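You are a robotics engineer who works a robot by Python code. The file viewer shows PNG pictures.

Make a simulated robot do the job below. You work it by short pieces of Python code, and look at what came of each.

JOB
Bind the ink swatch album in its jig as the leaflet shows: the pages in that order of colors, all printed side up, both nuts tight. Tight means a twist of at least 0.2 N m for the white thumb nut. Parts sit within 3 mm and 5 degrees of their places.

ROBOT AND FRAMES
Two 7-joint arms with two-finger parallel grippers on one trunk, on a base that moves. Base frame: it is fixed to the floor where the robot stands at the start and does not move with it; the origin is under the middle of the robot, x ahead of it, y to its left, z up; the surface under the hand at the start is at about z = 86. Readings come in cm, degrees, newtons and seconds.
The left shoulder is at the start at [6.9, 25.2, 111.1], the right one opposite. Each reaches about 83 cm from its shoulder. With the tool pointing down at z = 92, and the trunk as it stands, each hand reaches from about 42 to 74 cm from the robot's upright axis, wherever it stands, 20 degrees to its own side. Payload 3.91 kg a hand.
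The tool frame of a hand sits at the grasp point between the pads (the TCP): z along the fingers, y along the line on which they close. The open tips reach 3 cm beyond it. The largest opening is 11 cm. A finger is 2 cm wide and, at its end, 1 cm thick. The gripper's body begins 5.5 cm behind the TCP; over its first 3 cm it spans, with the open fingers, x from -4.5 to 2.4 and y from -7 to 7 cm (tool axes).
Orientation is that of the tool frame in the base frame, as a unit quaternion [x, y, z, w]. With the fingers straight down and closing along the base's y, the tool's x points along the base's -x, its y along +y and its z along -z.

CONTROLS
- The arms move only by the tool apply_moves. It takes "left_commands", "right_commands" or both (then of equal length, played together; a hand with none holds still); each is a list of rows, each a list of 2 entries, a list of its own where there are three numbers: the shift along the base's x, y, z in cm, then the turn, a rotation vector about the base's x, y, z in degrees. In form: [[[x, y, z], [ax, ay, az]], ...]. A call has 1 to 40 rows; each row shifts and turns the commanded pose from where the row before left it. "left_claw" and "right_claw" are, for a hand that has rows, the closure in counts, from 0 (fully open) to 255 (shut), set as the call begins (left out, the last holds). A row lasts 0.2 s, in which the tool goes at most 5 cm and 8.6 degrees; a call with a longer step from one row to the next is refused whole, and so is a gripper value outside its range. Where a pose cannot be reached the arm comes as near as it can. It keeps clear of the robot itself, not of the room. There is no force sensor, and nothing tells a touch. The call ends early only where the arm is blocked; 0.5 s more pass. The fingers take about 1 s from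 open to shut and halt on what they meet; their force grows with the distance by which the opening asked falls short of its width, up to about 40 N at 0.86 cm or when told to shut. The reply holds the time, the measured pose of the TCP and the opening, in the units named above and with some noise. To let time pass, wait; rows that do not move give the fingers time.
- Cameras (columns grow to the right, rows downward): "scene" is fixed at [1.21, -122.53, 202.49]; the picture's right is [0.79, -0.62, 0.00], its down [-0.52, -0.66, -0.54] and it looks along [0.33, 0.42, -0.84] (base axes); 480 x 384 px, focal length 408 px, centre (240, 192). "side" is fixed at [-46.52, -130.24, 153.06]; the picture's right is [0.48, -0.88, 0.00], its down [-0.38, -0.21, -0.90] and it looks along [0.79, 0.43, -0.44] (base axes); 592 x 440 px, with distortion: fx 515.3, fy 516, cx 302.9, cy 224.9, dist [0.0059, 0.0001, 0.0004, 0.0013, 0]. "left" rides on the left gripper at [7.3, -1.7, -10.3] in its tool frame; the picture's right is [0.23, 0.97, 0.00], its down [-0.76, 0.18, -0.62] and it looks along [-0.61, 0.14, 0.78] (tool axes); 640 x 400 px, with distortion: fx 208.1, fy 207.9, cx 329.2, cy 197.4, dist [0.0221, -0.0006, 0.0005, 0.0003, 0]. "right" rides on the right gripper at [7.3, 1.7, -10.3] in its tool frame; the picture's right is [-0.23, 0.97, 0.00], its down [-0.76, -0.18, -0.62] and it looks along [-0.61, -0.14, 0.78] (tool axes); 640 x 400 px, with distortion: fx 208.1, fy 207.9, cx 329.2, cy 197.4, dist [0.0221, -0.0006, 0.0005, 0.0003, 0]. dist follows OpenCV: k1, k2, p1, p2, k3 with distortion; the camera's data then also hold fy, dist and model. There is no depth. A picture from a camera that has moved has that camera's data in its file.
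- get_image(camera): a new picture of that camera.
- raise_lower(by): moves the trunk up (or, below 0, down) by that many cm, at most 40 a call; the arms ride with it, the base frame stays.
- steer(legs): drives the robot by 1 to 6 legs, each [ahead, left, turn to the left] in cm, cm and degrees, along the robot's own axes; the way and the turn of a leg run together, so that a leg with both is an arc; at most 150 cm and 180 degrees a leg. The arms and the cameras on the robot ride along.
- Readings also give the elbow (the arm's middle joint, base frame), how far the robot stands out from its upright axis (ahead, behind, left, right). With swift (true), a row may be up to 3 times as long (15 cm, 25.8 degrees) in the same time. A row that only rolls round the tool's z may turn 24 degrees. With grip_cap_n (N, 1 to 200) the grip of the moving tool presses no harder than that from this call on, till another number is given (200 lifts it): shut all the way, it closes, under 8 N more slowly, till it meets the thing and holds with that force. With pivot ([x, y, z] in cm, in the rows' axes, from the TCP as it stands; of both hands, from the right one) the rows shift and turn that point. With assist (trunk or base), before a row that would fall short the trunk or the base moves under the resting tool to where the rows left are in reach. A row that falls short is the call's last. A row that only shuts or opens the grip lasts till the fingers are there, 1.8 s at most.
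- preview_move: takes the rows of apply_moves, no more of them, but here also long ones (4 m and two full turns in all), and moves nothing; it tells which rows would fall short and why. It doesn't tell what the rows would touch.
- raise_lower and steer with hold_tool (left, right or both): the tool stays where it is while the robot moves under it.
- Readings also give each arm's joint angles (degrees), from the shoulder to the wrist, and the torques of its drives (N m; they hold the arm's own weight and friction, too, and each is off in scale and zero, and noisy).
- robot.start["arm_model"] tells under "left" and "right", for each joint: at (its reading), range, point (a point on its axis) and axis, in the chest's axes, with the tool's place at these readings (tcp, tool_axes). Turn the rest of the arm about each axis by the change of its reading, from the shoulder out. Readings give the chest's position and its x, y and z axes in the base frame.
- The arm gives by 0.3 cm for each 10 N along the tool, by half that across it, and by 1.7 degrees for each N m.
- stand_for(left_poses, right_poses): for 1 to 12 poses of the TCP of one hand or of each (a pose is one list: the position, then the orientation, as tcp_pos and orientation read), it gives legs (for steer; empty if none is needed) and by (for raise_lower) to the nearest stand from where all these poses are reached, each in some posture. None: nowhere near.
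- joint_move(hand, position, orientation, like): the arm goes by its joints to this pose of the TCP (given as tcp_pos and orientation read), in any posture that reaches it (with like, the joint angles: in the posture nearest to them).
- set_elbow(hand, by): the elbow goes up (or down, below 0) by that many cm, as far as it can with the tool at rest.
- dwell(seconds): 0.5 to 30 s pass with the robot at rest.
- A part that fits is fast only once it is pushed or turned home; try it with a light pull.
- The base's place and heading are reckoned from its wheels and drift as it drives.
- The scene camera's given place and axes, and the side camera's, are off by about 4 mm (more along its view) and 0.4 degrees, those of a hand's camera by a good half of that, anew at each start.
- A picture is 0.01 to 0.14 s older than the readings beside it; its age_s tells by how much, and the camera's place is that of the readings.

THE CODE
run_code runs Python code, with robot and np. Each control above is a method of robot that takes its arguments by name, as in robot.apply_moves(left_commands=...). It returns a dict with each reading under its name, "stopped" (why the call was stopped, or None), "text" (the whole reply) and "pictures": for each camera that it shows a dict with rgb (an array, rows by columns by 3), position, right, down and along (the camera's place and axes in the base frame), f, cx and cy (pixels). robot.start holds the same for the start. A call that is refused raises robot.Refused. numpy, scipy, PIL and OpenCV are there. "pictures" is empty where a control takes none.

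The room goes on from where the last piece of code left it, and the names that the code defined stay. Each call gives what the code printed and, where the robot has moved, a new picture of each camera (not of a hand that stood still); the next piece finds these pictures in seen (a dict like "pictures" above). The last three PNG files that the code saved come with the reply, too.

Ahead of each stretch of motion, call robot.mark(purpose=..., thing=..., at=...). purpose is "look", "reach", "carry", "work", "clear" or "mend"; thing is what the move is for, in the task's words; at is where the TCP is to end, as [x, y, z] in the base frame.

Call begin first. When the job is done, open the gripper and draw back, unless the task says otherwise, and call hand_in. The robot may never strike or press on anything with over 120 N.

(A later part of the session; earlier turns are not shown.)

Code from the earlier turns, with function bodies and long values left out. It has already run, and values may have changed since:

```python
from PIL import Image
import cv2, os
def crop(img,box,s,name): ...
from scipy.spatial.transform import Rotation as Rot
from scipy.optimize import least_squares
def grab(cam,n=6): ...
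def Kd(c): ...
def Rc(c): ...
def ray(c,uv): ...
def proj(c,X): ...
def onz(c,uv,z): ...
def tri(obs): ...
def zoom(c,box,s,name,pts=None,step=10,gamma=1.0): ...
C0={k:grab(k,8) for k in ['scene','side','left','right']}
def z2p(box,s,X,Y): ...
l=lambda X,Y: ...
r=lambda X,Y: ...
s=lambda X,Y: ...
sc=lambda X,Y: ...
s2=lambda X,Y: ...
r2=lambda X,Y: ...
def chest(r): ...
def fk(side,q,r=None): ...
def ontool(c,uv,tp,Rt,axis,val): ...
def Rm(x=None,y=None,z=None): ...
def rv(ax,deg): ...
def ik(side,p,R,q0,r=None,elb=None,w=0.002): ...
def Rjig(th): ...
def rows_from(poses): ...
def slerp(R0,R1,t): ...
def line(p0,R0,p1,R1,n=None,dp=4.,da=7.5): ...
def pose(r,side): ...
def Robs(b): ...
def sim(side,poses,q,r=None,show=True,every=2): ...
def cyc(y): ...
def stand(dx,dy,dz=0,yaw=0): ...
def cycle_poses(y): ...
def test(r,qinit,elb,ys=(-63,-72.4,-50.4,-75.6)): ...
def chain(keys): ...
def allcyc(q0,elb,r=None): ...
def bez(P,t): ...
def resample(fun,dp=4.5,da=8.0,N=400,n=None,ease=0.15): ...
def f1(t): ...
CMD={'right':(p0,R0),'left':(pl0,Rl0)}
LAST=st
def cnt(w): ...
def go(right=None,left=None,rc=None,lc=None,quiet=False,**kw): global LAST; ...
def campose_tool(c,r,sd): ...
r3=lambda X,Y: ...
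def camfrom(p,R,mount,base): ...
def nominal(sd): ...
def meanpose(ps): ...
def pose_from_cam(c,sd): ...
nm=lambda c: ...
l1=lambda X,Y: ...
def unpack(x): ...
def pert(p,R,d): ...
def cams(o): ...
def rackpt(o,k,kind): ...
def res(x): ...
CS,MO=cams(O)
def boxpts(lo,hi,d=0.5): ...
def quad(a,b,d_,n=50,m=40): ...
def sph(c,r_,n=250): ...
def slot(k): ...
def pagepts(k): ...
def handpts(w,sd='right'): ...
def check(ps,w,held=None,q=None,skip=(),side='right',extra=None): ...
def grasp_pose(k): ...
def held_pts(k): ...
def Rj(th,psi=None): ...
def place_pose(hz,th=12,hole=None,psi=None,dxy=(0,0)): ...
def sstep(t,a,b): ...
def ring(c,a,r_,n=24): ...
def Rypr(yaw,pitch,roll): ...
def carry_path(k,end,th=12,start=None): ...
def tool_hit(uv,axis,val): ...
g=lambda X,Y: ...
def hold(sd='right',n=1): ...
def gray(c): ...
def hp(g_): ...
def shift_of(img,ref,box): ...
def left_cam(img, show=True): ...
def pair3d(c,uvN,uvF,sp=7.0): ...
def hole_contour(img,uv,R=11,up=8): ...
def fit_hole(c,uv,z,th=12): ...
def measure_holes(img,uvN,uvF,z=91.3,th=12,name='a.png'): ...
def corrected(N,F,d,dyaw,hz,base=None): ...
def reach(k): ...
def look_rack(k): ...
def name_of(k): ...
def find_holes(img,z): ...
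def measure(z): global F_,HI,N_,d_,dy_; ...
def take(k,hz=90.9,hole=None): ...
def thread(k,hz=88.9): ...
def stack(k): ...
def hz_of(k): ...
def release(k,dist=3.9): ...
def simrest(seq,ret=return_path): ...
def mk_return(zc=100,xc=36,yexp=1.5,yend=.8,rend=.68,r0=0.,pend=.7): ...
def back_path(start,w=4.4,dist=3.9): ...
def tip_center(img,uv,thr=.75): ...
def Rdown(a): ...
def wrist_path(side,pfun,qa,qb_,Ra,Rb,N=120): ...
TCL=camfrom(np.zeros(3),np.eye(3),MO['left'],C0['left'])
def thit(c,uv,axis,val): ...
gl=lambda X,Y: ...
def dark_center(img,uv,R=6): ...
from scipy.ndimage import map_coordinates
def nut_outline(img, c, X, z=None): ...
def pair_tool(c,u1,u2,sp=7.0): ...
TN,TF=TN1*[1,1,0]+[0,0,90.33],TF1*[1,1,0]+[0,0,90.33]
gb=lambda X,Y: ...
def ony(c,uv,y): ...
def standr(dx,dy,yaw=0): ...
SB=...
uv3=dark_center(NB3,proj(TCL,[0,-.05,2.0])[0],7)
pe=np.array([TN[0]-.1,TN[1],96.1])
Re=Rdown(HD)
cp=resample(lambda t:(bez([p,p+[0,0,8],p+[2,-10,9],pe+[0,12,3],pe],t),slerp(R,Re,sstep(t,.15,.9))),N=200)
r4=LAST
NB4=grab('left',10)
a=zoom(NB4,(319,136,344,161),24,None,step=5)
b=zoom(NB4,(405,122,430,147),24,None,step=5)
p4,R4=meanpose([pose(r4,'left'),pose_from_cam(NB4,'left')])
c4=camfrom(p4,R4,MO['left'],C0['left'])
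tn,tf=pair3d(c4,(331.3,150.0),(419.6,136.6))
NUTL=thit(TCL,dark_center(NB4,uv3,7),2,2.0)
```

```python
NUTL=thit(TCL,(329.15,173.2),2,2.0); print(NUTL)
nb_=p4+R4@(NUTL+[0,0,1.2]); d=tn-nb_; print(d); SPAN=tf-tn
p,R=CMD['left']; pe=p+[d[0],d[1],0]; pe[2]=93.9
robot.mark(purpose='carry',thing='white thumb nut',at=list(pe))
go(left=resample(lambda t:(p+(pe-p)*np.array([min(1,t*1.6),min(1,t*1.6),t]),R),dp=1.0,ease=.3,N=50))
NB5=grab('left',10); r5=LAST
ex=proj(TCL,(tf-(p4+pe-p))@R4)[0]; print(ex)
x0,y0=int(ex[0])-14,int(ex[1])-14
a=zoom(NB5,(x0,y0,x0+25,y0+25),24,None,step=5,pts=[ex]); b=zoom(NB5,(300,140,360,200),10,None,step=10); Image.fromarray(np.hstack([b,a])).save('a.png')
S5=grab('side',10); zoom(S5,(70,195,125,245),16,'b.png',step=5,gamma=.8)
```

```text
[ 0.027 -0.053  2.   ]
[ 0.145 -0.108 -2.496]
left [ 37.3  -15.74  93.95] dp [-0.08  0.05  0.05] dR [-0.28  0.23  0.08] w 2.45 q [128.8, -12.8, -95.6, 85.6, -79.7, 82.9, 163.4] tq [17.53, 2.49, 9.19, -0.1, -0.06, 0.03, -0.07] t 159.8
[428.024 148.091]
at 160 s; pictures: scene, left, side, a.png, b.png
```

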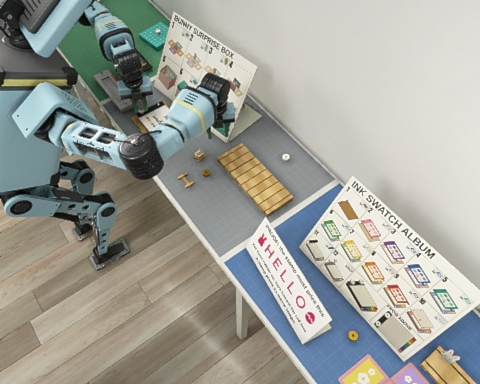

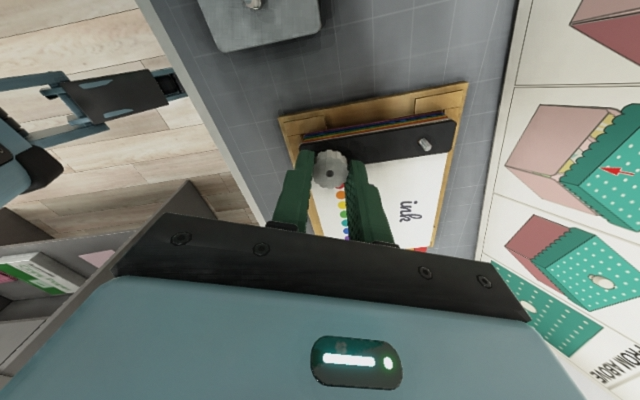

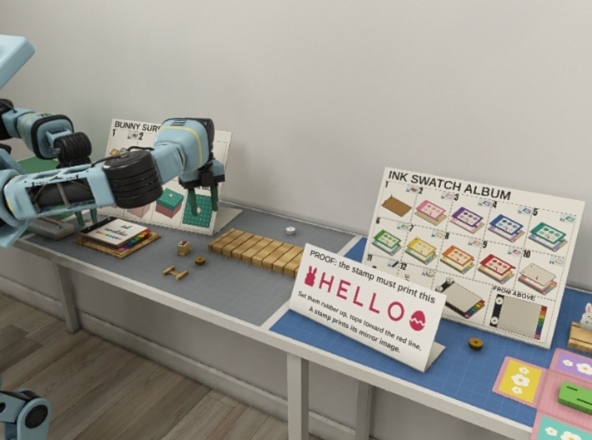

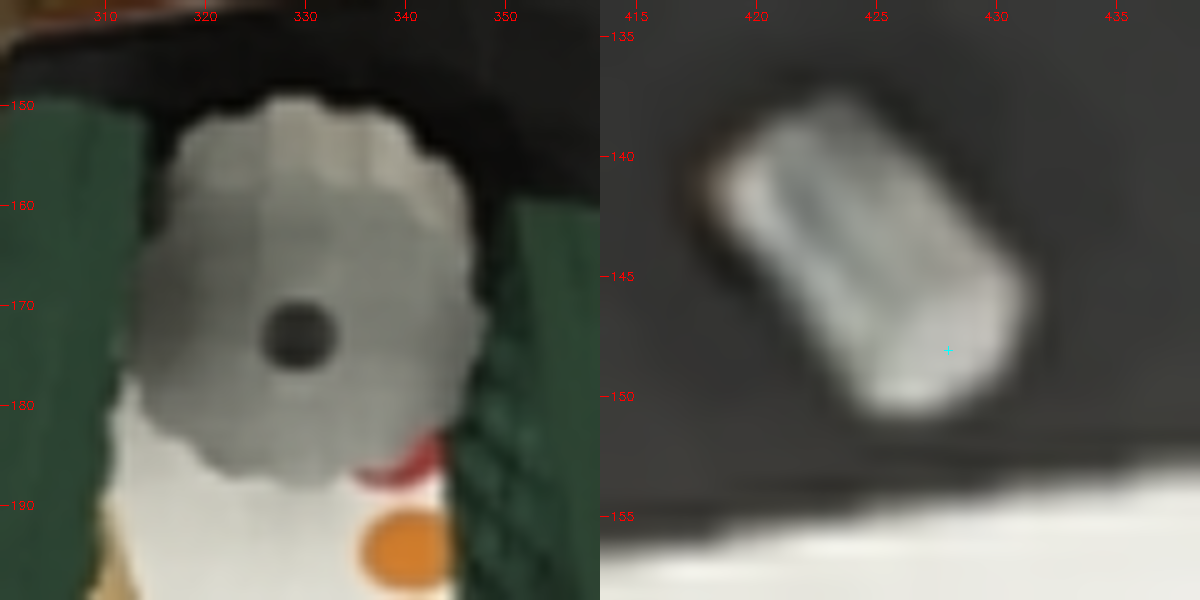

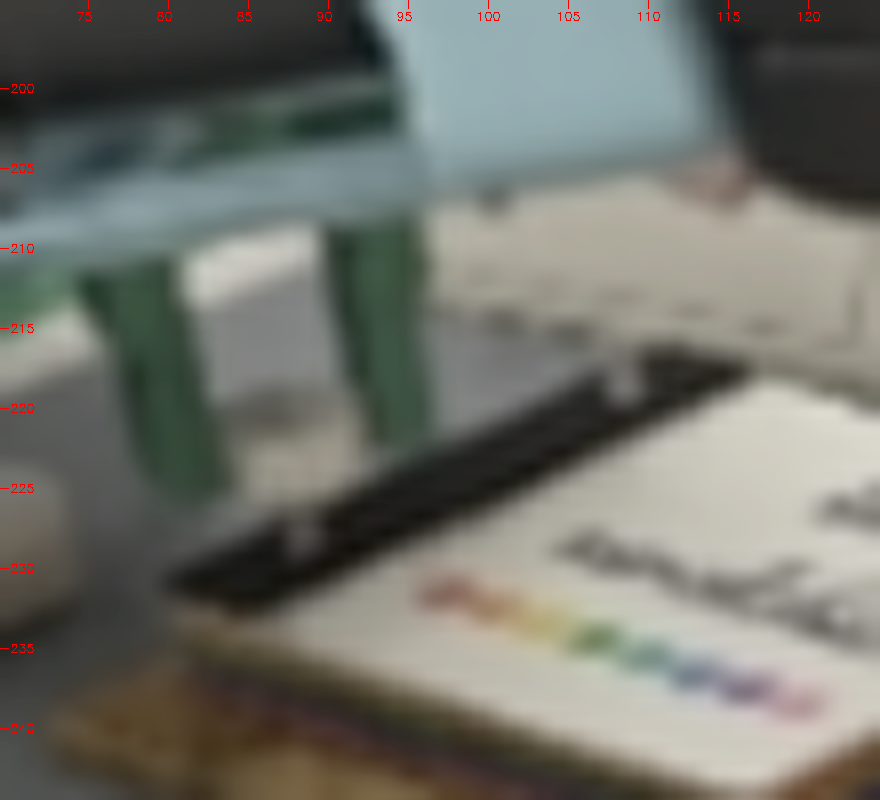

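```python
p,R=CMD['left']; pe=p.copy(); pe[2]=93.3
robot.mark(purpose='carry',thing='white thumb nut',at=list(pe))
go(left=line(p,R,pe,R,n=3))
NB6=grab('left',10); r6=LAST
FB=(410,128,462,162)
print('far post shift',shift_of(NB6,NB5,FB),'expected for 0.6',proj(TCL,(tf-(p4*[1,1,0]+[d[0],d[1],93.3]))@R4)[0]-proj(TCL,(tf-(p4*[1,1,0]+[d[0],d[1],93.9]))@R4)[0])
print('nut shift',shift_of(NB6,NB5,(318,160,342,184)), 'cam z',NB5['position'],NB6['position'])
a=zoom(NB6,(290,120,470,200),7,'a.png'); S6=grab('side',10); zoom(S6,(70,195,125,245),16,'b.png',step=5,gamma=.8)
```

```text
left [ 37.36 -15.81  93.22] dp [-0.02 -0.02 -0.08] dR [-0.09  0.35  0.08] w 2.45 q [128.2, -12.9, -96.2, 85.6, -80.1, 82.4, 163.4] tq [18.12, 3.14, 10.12, -0.29, -0.27, -0.13, -0.07] t 160.9
far post shift (array([nan, nan]), 0) expected for 0.6 [3.217 3.901]
nut shift (array([-0.037, -0.017]), 0.9790873905671658) cam z [ 38.82  -8.48 104.08] [ 38.83  -8.43 103.34]
at 161 s; pictures: scene, left, side, a.png, b.png
```

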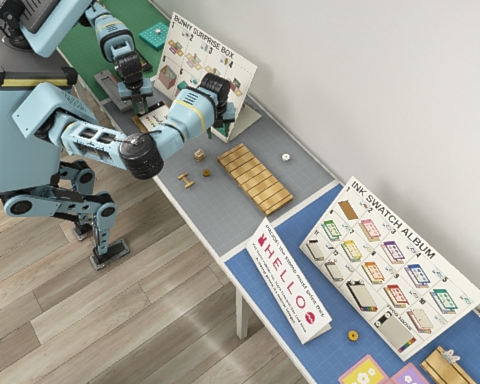

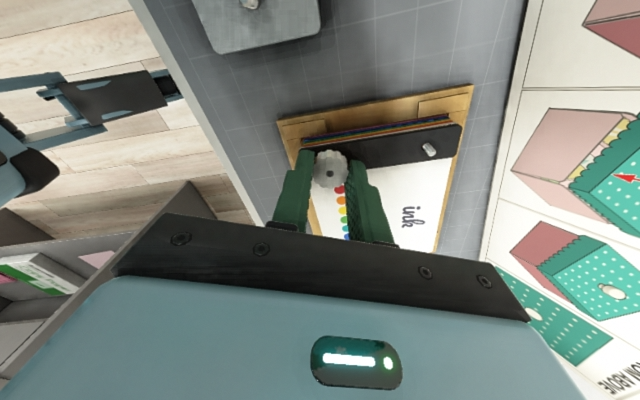

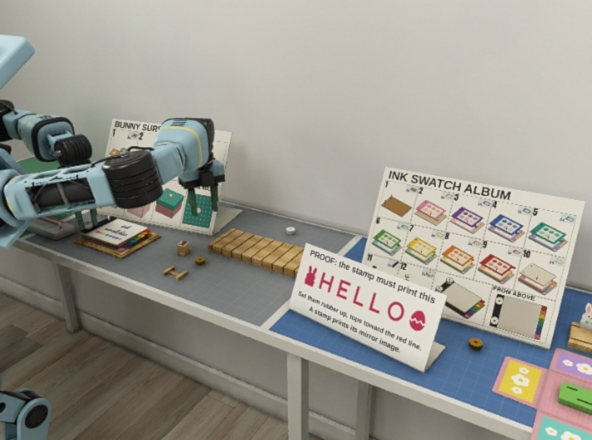

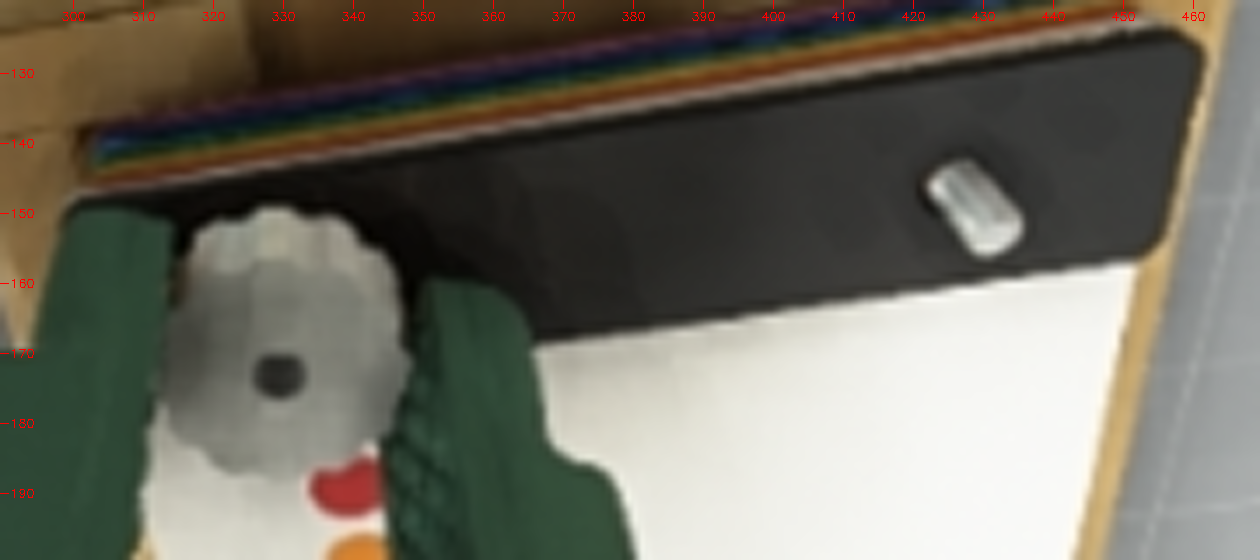

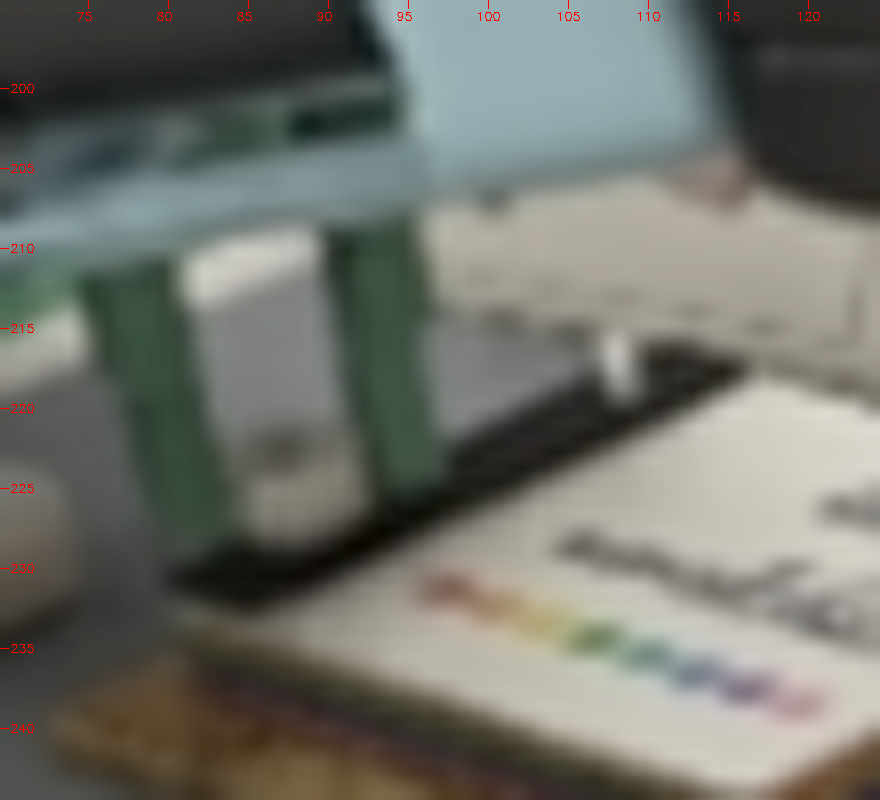

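```python
# direct pose fit of a hand camera against still, flat features seen in a reference picture
def make_ref(img,cam,regions):
    g_=hp(gray(img)); X=[];I=[]
    gy,gx=np.gradient(g_); mag=np.hypot(gx,gy)
    for poly,z in regions:
        m=np.zeros(g_.shape,np.uint8); uv=proj(cam,[[a,b,z] for a,b in poly]); cv2.fillPoly(m,[uv.round().astype(np.int32)],1)
        ys,xs=np.nonzero((m>0)&(mag>1.0)&(FREE[cam['side']]>0))
        K,dd=Kd(cam); n=cv2.undistortPoints(np.stack([xs,ys],1)[:,None].astype(float),K,dd)[:,0]
        v=np.c_[n,np.ones(len(n))]@Rc(cam).T; X.append(cam['position']+v*((z-cam['position'][2])/v[:,2])[:,None]); I.append(g_[ys,xs])
    return np.vstack(X),np.concatenate(I)
FREE={}
for sd,poly in (('left',[(0,0),(640,0),(640,400),(560,330),(535,280),(410,215),(395,150),(275,135),(255,200),(150,195),(80,260),(0,390)]),('right',[(0,0),(640,0),(640,390),(560,260),(505,195),(425,200),(385,135),(275,150),(230,235),(160,245),(70,390),(0,390)])):
    m=np.zeros((400,640),np.uint8); cv2.fillPoly(m,[np.array(poly,np.int32)],1); FREE[sd]=m
def fit_pose(img,sd,ref,p0_,R0_):
    X,I=ref; g_=hp(gray(img)); mk=lambda d:camfrom(*pert(p0_,R0_,d),MO[sd],C0[sd])
    uv=proj(mk(np.zeros(6)),X); ok=(uv[:,0]>6)&(uv[:,0]<633)&(uv[:,1]>6)&(uv[:,1]<393)
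    ok[ok]=FREE[sd][uv[ok,1].astype(int),uv[ok,0].astype(int)]>0; X=X[ok]; I=I[ok]
    def f(x):
        uv=proj(mk(x[:6]),X); return np.concatenate([(map_coordinates(g_,[uv[:,1],uv[:,0]],order=1,mode='nearest')*x[6]-I)/8,x[:6]/[.15,.15,.15,.3,.3,.3]])
    s_=least_squares(f,[0,0,0,0,0,0,1.],loss='soft_l1',diff_step=None,x_scale=[.05]*3+[.1]*3+[.1],jac='3-point')
    return pert(p0_,R0_,s_.x[:6]),float(np.corrcoef(s_.fun[:-6]*8+I,I)[0,1]),len(I)
c4['side']='left'
REGS=[([(33,-13.9),(48.4,-14.2),(48.4,-12.5),(33,-12.2)],86.8),([(46.9,-14),(48.4,-14),(48.2,-32.6),(46.7,-32.6)],86.8),([(35.6,-17.3),(46.2,-17.5),(46,-28),(35.4,-28)],88.95),
      ([(26,-12),(50,-12),(49,-9),(26,-9)],86.3),([(24,-35),(32.7,-35),(32.7,-9),(24,-9)],86.3),([(40,-9),(49,-9),(49,0),(40,0)],86.3),([(49,-12),(50.5,-12),(53,-35),(49,-35)],86.3)]
REFL=make_ref(NB4,c4,REGS)
def hand_pose(img,sd,r,ref):
    p0_,R0_=meanpose([pose(r,sd),pose_from_cam(img,sd)]); (p,R),cc,n=fit_pose(img,sd,ref,p0_,R0_)
    print('  read',p0_,'seen',p,'cmd',CMD[sd][0],'dR seen',np.degrees(Rot.from_matrix(R@CMD[sd][1].T).as_rotvec()).round(2),'cc %.2f'%cc,n); return p,R
hand_pose(NB5,'left',r5,REFL); hand_pose(NB6,'left',r6,REFL)
p,R=CMD['left']; pe=p.copy(); pe[2]=92.9
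robot.mark(purpose='work',thing='white thumb nut',at=list(pe))
go(left=line(p,R,pe,R,n=2))
NB7=grab('left',8); hand_pose(NB7,'left',LAST,REFL); print('nut shift',shift_of(NB7,NB5,(318,160,342,184)))
zoom(NB7,(290,120,470,200),7,'a.png')
```

```text
read [ 37.332 -15.802  93.892] seen [ 37.262 -15.793  93.836] cmd [ 37.379 -15.787  93.3  ] dR seen [0.04 0.1  0.03] cc 0.90 18480
  read [ 37.356 -15.806  93.154] seen [ 37.245 -15.796  93.123] cmd [ 37.379 -15.787  93.3  ] dR seen [0.31 0.23 0.15] cc 0.86 18189
left [ 37.34 -15.81  93.2 ] dp [-0.04 -0.02  0.3 ] dR [-0.22  0.13  0.17] w 2.45 q [128.1, -12.8, -96.2, 85.7, -80.3, 82.3, 163.5] tq [15.12, 1.76, 6.94, -0.15, -0.2, -0.15, -0.13] t 161.4
  read [ 37.341 -15.804  93.128] seen [ 37.234 -15.792  93.101] cmd [ 37.379 -15.787  92.9  ] dR seen [0.19 0.15 0.19] cc 0.86 18188
nut shift (array([-0.05 ,  0.001]), 0.9827726720757746)
at 161 s; pictures: scene, side, a.png
```

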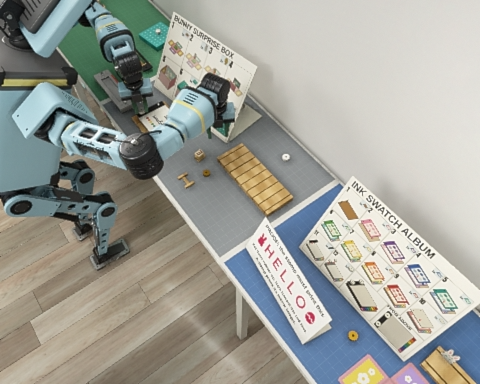

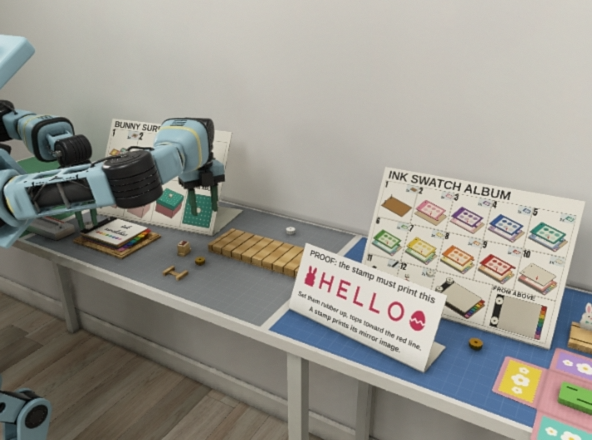

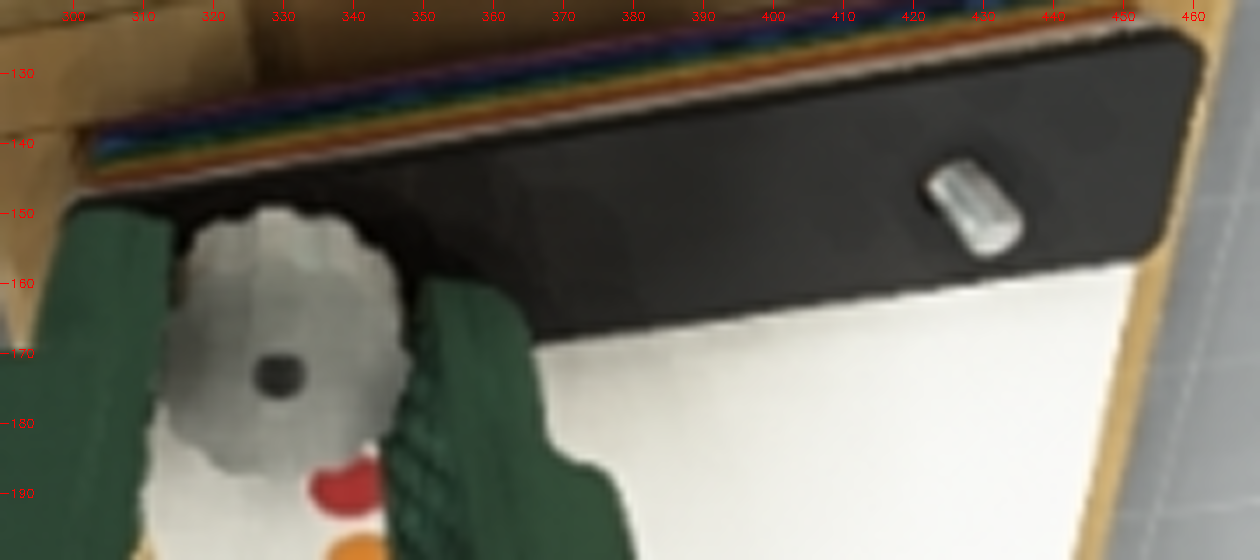

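```python
def roll_path(sd,deg,dz=0,step=23.5,xy=(0,0)):
    p,R=CMD[sd]; n=int(np.ceil(abs(deg)/step))
    return [(p+np.array([xy[0],xy[1],dz])*i/n,rv([0,0,1],-deg*i/n)@R) for i in range(n+1)]
robot.mark(purpose='work',thing='white thumb nut',at=list(CMD['left'][0]))
go(left=roll_path('left',164))
NB8=grab('left',8); hand_pose(NB8,'left',LAST,REFL); print('nut shift',shift_of(NB8,NB5,(318,160,342,184)))
zoom(NB8,(200,100,460,230),5,'a.png'); zoom(grab('side',8),(70,195,125,245),12,'b.png',step=5,gamma=.8)
```

```text
left [ 37.22 -15.76  93.15] dp [-0.16  0.03  0.25] dR [ 0.23 -0.26  0.46] w 2.45 q [123.0, -12.7, -91.6, 85.8, -86.3, 88.1, 0.8] tq [15.34, 1.52, 7.63, 0.69, -0.15, -0.18, -0.17] t 163.2
  read [ 37.218 -15.744  93.166] seen [ 36.472 -16.116  92.882] cmd [ 37.379 -15.787  92.9  ] dR seen [-0.08 -3.31  0.18] cc 0.35 12767
nut shift (array([0.038, 0.025]), 0.8693784513453752)
at 163 s; pictures: scene, left, side, a.png, b.png
```

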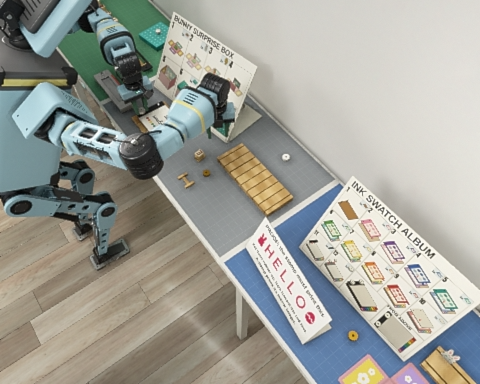

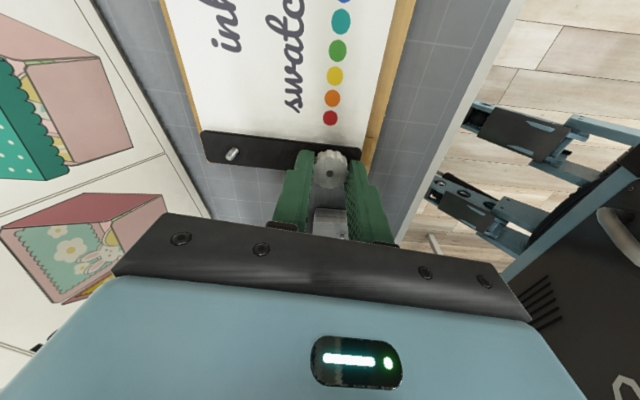

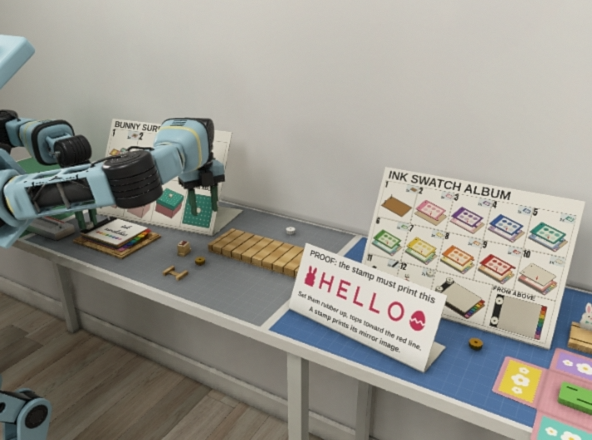

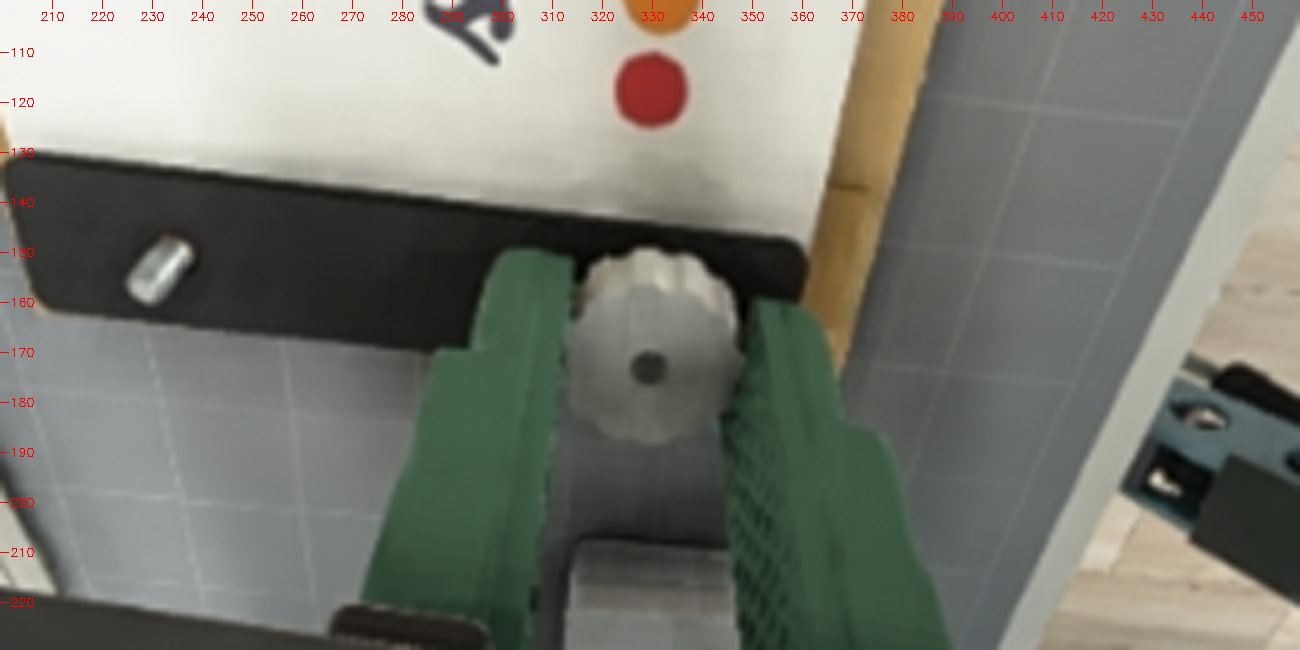

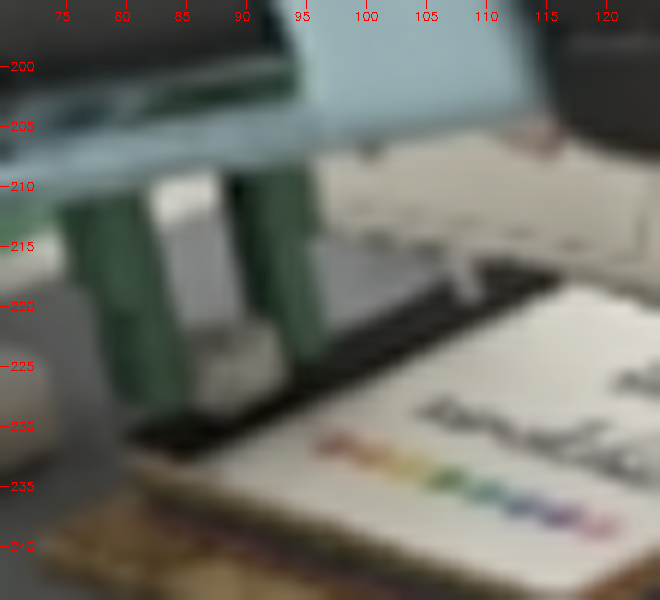

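```python
robot.mark(purpose='work',thing='white thumb nut',at=list(CMD['left'][0]))
go(left=roll_path('left',166))
NB9=grab('left',8); P9=hand_pose(NB9,'left',LAST,REFL); print('nut shift',shift_of(NB9,NB5,(318,160,342,184)))
zoom(NB9,(270,110,470,230),6,'a.png'); S9=grab('side',10)
Image.fromarray(np.hstack([zoom(x,(70,205,105,240),18,None,step=5,gamma=.8) for x in(S6,S9)])).save('b.png')
```

```text
left [ 37.24 -15.79  93.12] dp [-0.14 -0.    0.22] dR [-0.32 -0.02  0.49] w 2.45 q [120.5, -12.3, -89.4, 86.0, -88.6, 90.0, -165.3] tq [16.04, 0.67, 8.07, 0.58, -0.13, 0.0, -0.16] t 165.2
  read [ 37.291 -15.812  93.103] seen [ 37.247 -15.73   92.992] cmd [ 37.379 -15.787  92.9  ] dR seen [-0.35 -0.13  0.4 ] cc 0.74 14544
nut shift (array([0.021, 0.174]), 0.8389034995816568)
at 165 s; pictures: scene, left, side, a.png, b.png
```

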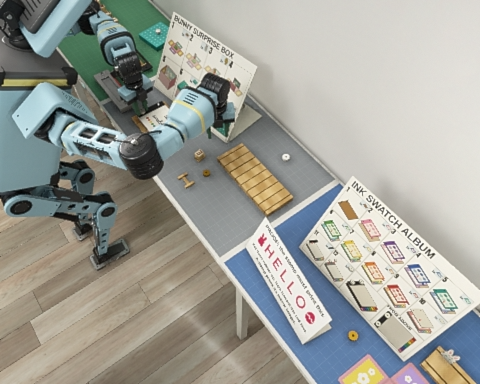

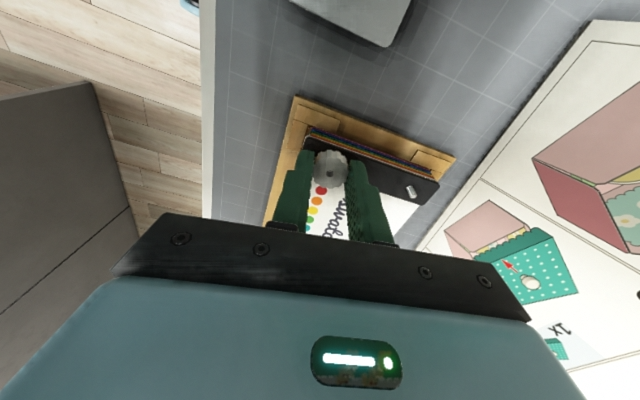

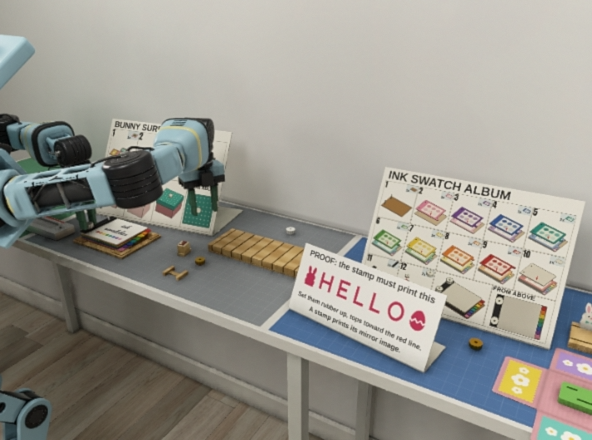

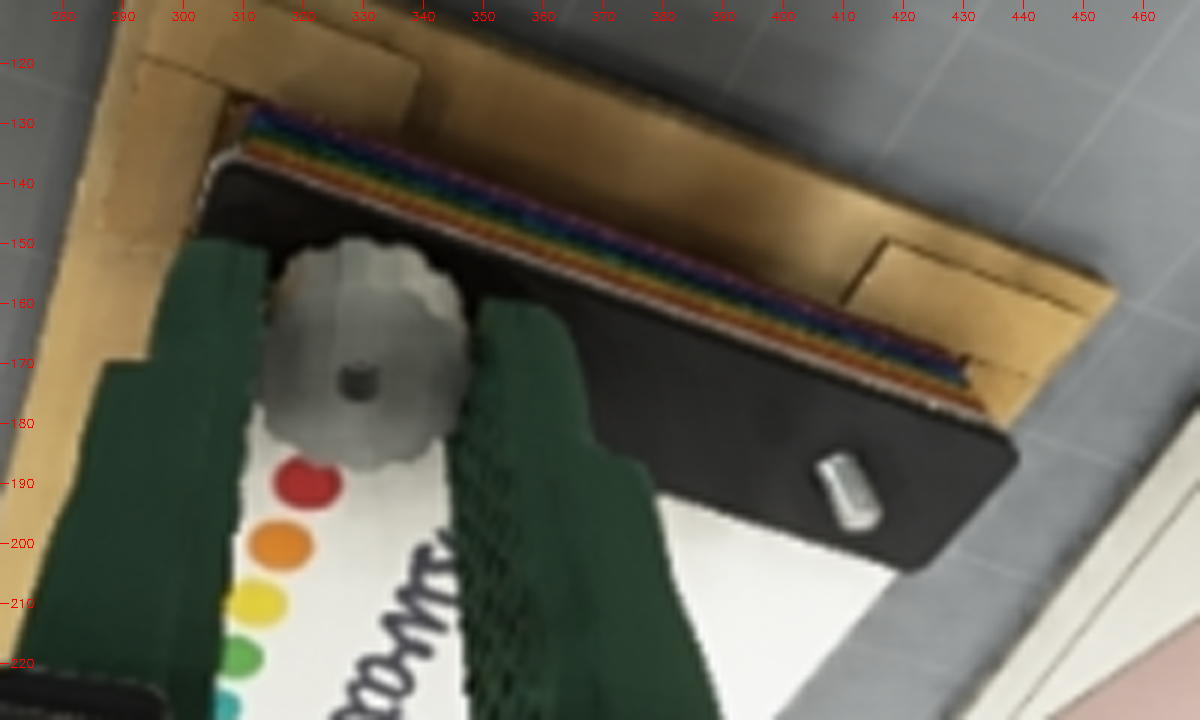

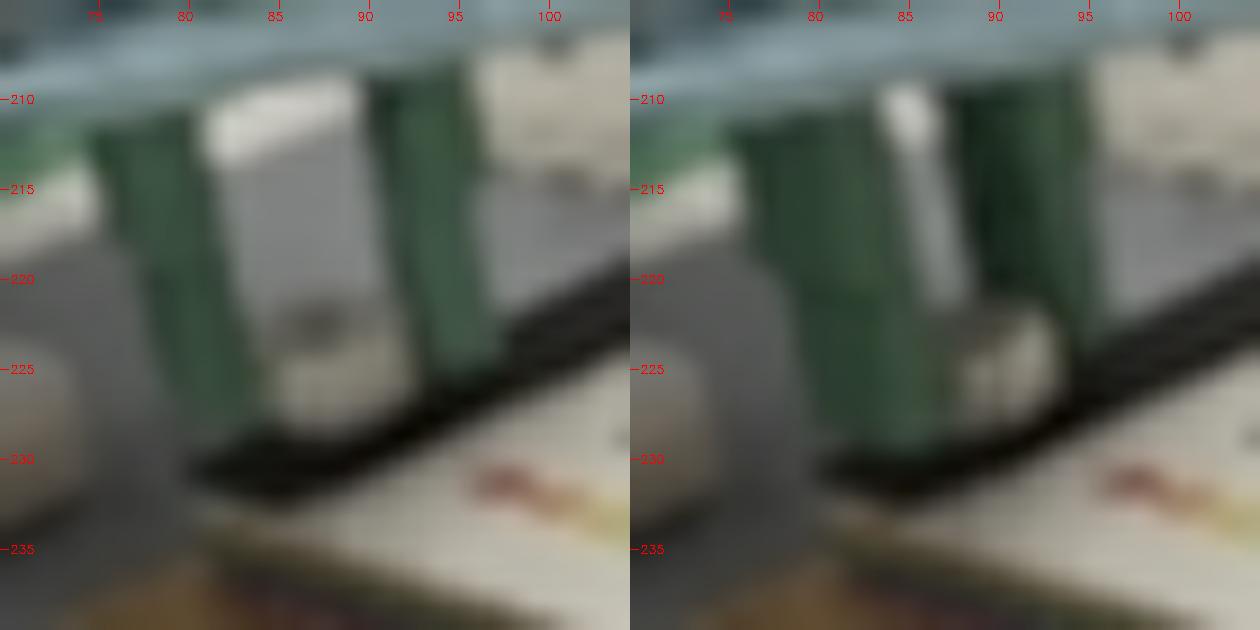

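```python
p,R=CMD['left']; pe=p.copy(); pe[2]=93.35
robot.mark(purpose='work',thing='white thumb nut',at=list(pe))
go(left=line(p,R,pe,R,n=2))
NB10=grab('left',8); P10=hand_pose(NB10,'left',LAST,REFL); print('nut shift',shift_of(NB10,NB9,(318,160,342,184)),'scene shift',shift_of(NB10,NB9,(395,170,440,205)))
```

```text
left [ 37.26 -15.79  93.23] dp [-0.12 -0.   -0.12] dR [-0.17  0.15  0.32] w 2.45 q [120.6, -12.4, -89.3, 85.9, -88.4, 90.2, -165.5] tq [19.13, 0.58, 10.51, 0.51, 0.03, 0.1, -0.12] t 165.9
  read [ 37.288 -15.814  93.19 ] seen [ 37.27  -15.726  93.09 ] cmd [ 37.379 -15.787  93.35 ] dR seen [-0.2  -0.02  0.28] cc 0.73 14621
nut shift (array([-0.021, -0.076]), 0.9850153703738354) scene shift (array([ 0.04 , -0.202]), 0.9948257711495074)
at 166 s; pictures: scene, side
```

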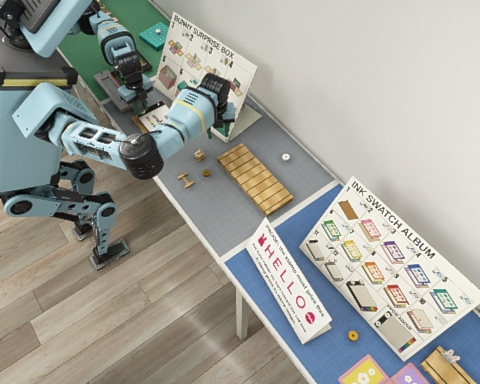

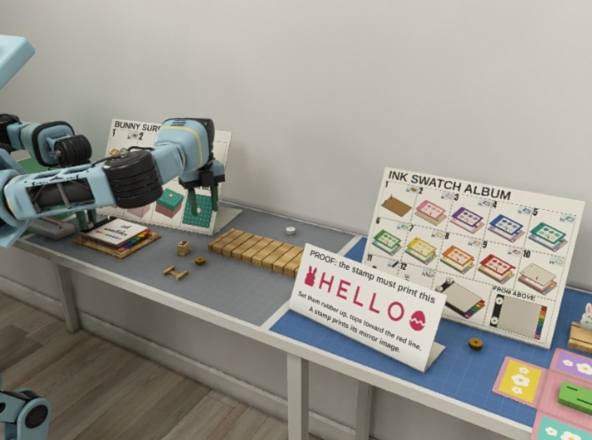

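```python
for nme,b in [('bar corner',(298,128,322,147)),('fence',(290,104,342,124)),('red dot',(314,188,336,206)),('far post',(400,180,422,202)),('far fence',(412,146,452,166)),('mat',(225,60,280,140))]:
    print(nme,shift_of(NB10,NB9,b))
S10=grab('side',10)
for nme,b in [('hand',(74,211,98,226)),('album corner',(78,229,92,238)),('dots',(94,228,124,242))]: print(nme,shift_of(S10,S9,b))
```

```text
bar corner (array([ 0.023, -0.033]), 0.9626465245818886)
fence (array([-0.084, -0.065]), 0.9887226099712113)
red dot (array([ 0.089, -0.101]), 0.9993540209388959)
far post (array([ 0.045, -0.219]), 0.998099207332175)
far fence (array([-0.495, -0.494]), 0.9850514763892945)
mat (array([0.246, 0.153]), 0.9312661010006195)
hand (array([-0.051, -0.027]), 0.9939144606337884)
album corner (array([-0.217, -0.188]), 0.9900587383841223)
dots (array([-0.131, -0.149]), 0.9965369605712135)
at 166 s; pictures: none, as the robot has not moved
```

```python
STK=[]
def rewind(sd,deg=330,dz=0,w=3.7,pre=None):
    robot.mark(purpose='work',thing='white thumb nut',at=list(CMD[sd][0]+[0,0,dz]))
    ps=roll_path(sd,-deg,dz=dz,step=23.8); ps=[ps[0]]+ps
    kw={'left':dict(left=ps,lc=cnt(w)),'right':dict(right=ps,rc=cnt(w))}[sd]
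    return go(**kw)
def stroke(sd,deg=330,dz=0,cap=18,close=True):
    robot.mark(purpose='work',thing='white thumb nut',at=list(CMD[sd][0]+[0,0,dz]))
    ps=roll_path(sd,deg,dz=dz,step=23.8)
    if close: ps=[ps[0]]+ps
    kw={'left':dict(left=ps,lc=255),'right':dict(right=ps,rc=255)}[sd]
    return go(grip_cap_n=cap,**kw)
def survey(sd,ref,TCx,tag=''):
    im=grab(sd,8); p,R=hand_pose(im,sd,LAST,ref); STK.append((tag,im,p,R,LAST[sd+'_joint torques'])); return im,p,R
p,R=CMD['left']; pe=p+[-0.03,0,-0.25]
robot.mark(purpose='work',thing='white thumb nut',at=list(pe))
go(left=line(p,R,pe,R,n=1))
rewind('left')
im,p,R=survey('left',REFL,TCL,'open1'); print('nut shift',shift_of(im,NB5,(320,162,340,184)))
zoom(im,(290,120,470,200),7,'a.png')
```

```text
left [ 37.21 -15.82  93.09] dp [-0.14 -0.03 -0.01] dR [-0.57  0.05  0.32] w 2.45 q [120.5, -12.3, -89.4, 86.1, -88.6, 89.9, -165.3] tq [16.94, 0.8, 9.09, 0.6, -0.16, -0.13, -0.15] t 166.5
left [ 37.25 -15.87  93.07] dp [-0.1  -0.08 -0.03] dR [-0.25 -0.03  0.08] w 3.75 q [127.9, -12.8, -96.0, 85.8, -80.8, 82.6, 163.8] tq [17.65, 2.17, 9.35, -0.5, 0.07, 0.1, -0.16] t 170.2
  read [ 37.287 -15.875  93.038] seen [ 37.291 -15.837  93.011] cmd [ 37.349 -15.787  93.1  ] dR seen [ 0.29 -0.04  0.27] cc 0.84 18158
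nut shift (array([-0.85 , -0.193]), 0.960409313699469)
at 170 s; pictures: scene, left, side, a.png
```

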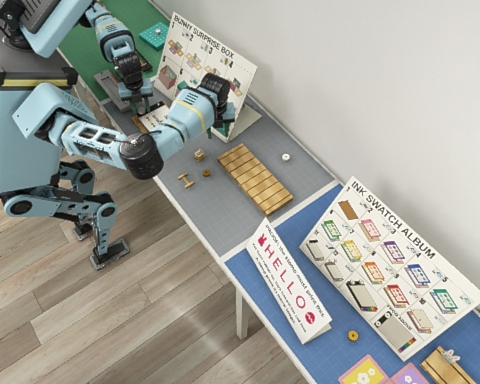

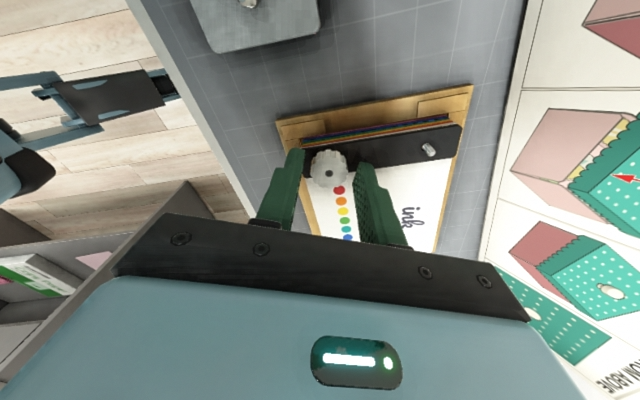

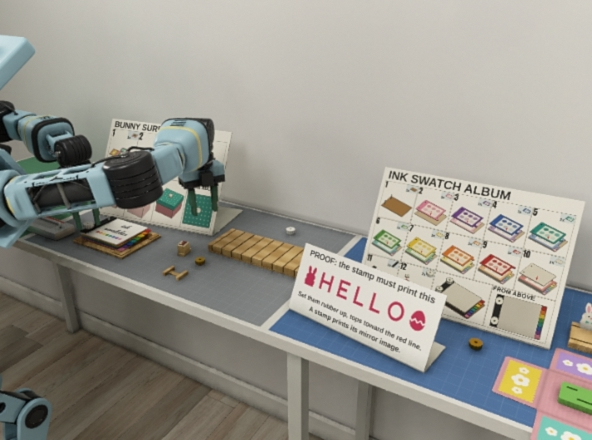

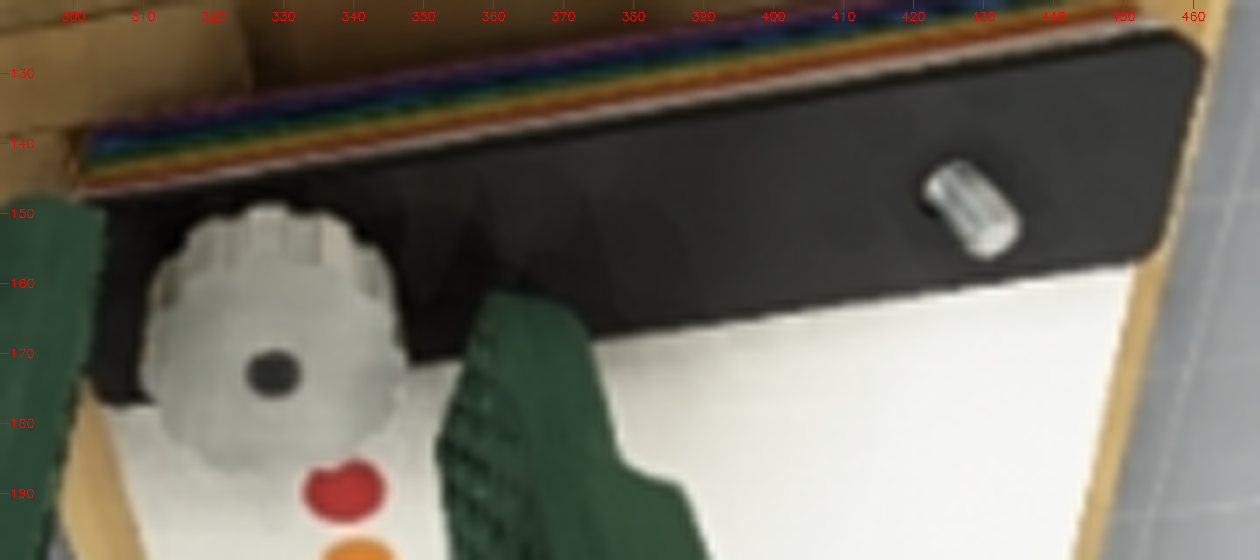

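```python
import inspect
print([ (s[0], s[2].round(2), s[4][-1]) for s in STK])
r=stroke('left')
```

```text
[('open1', array([ 37.29, -15.84,  93.01]), -0.16)]
left [ 37.21 -15.77  93.07] dp [-0.14  0.02 -0.03] dR [-0.4 -0.1  0. ] w 2.45 q [120.2, -12.3, -89.8, 86.0, -88.8, 89.6, -165.7] tq [17.56, 1.0, 9.56, 0.49, -0.08, 0.13, -0.14] t 174.5
at 174 s; pictures: scene, left, side
```

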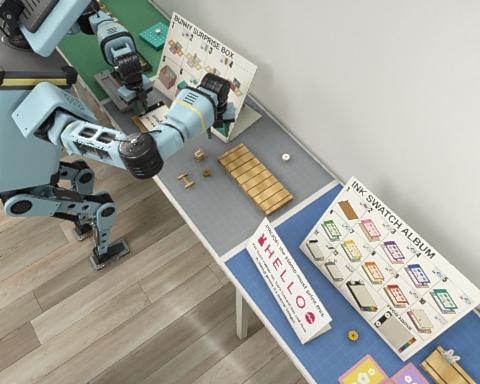

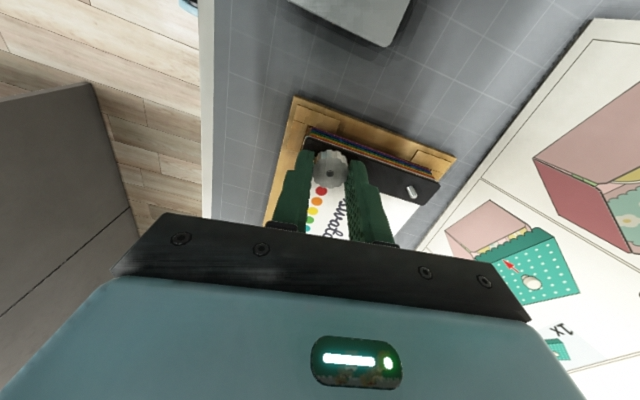

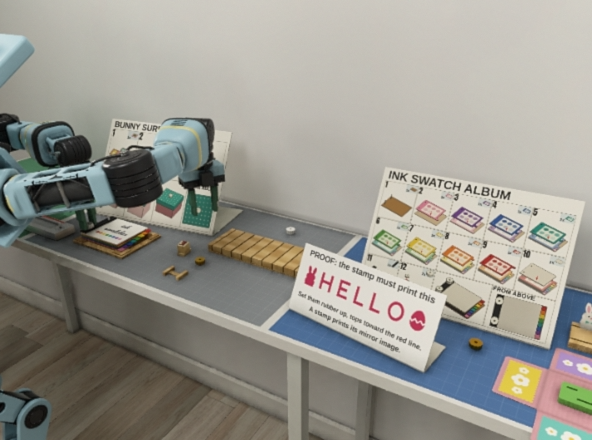

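```python
im,p,R=survey('left',REFL,TCL,'end2')
sd_=grab('side',8)
zoom(sd_,(60,190,180,270),8,'a.png')
zoom(im,(270,90,470,250),5,'b.png')
print(type(SB), SB.keys() if isinstance(SB,dict) else None)
try:
    zoom(SB['side'] if 'side' in SB else SB,(60,190,180,270),8,'c.png')
except Exception as e: print(e)
```

```text
read [ 37.23  -15.8    92.972] seen [ 37.266 -15.735  92.923] cmd [ 37.349 -15.787  93.1  ] dR seen [-0.22 -0.16  0.15] cc 0.74 14676
<class 'dict'> dict_keys(['scene', 'side'])
at 174 s; pictures: a.png, b.png, c.png
```

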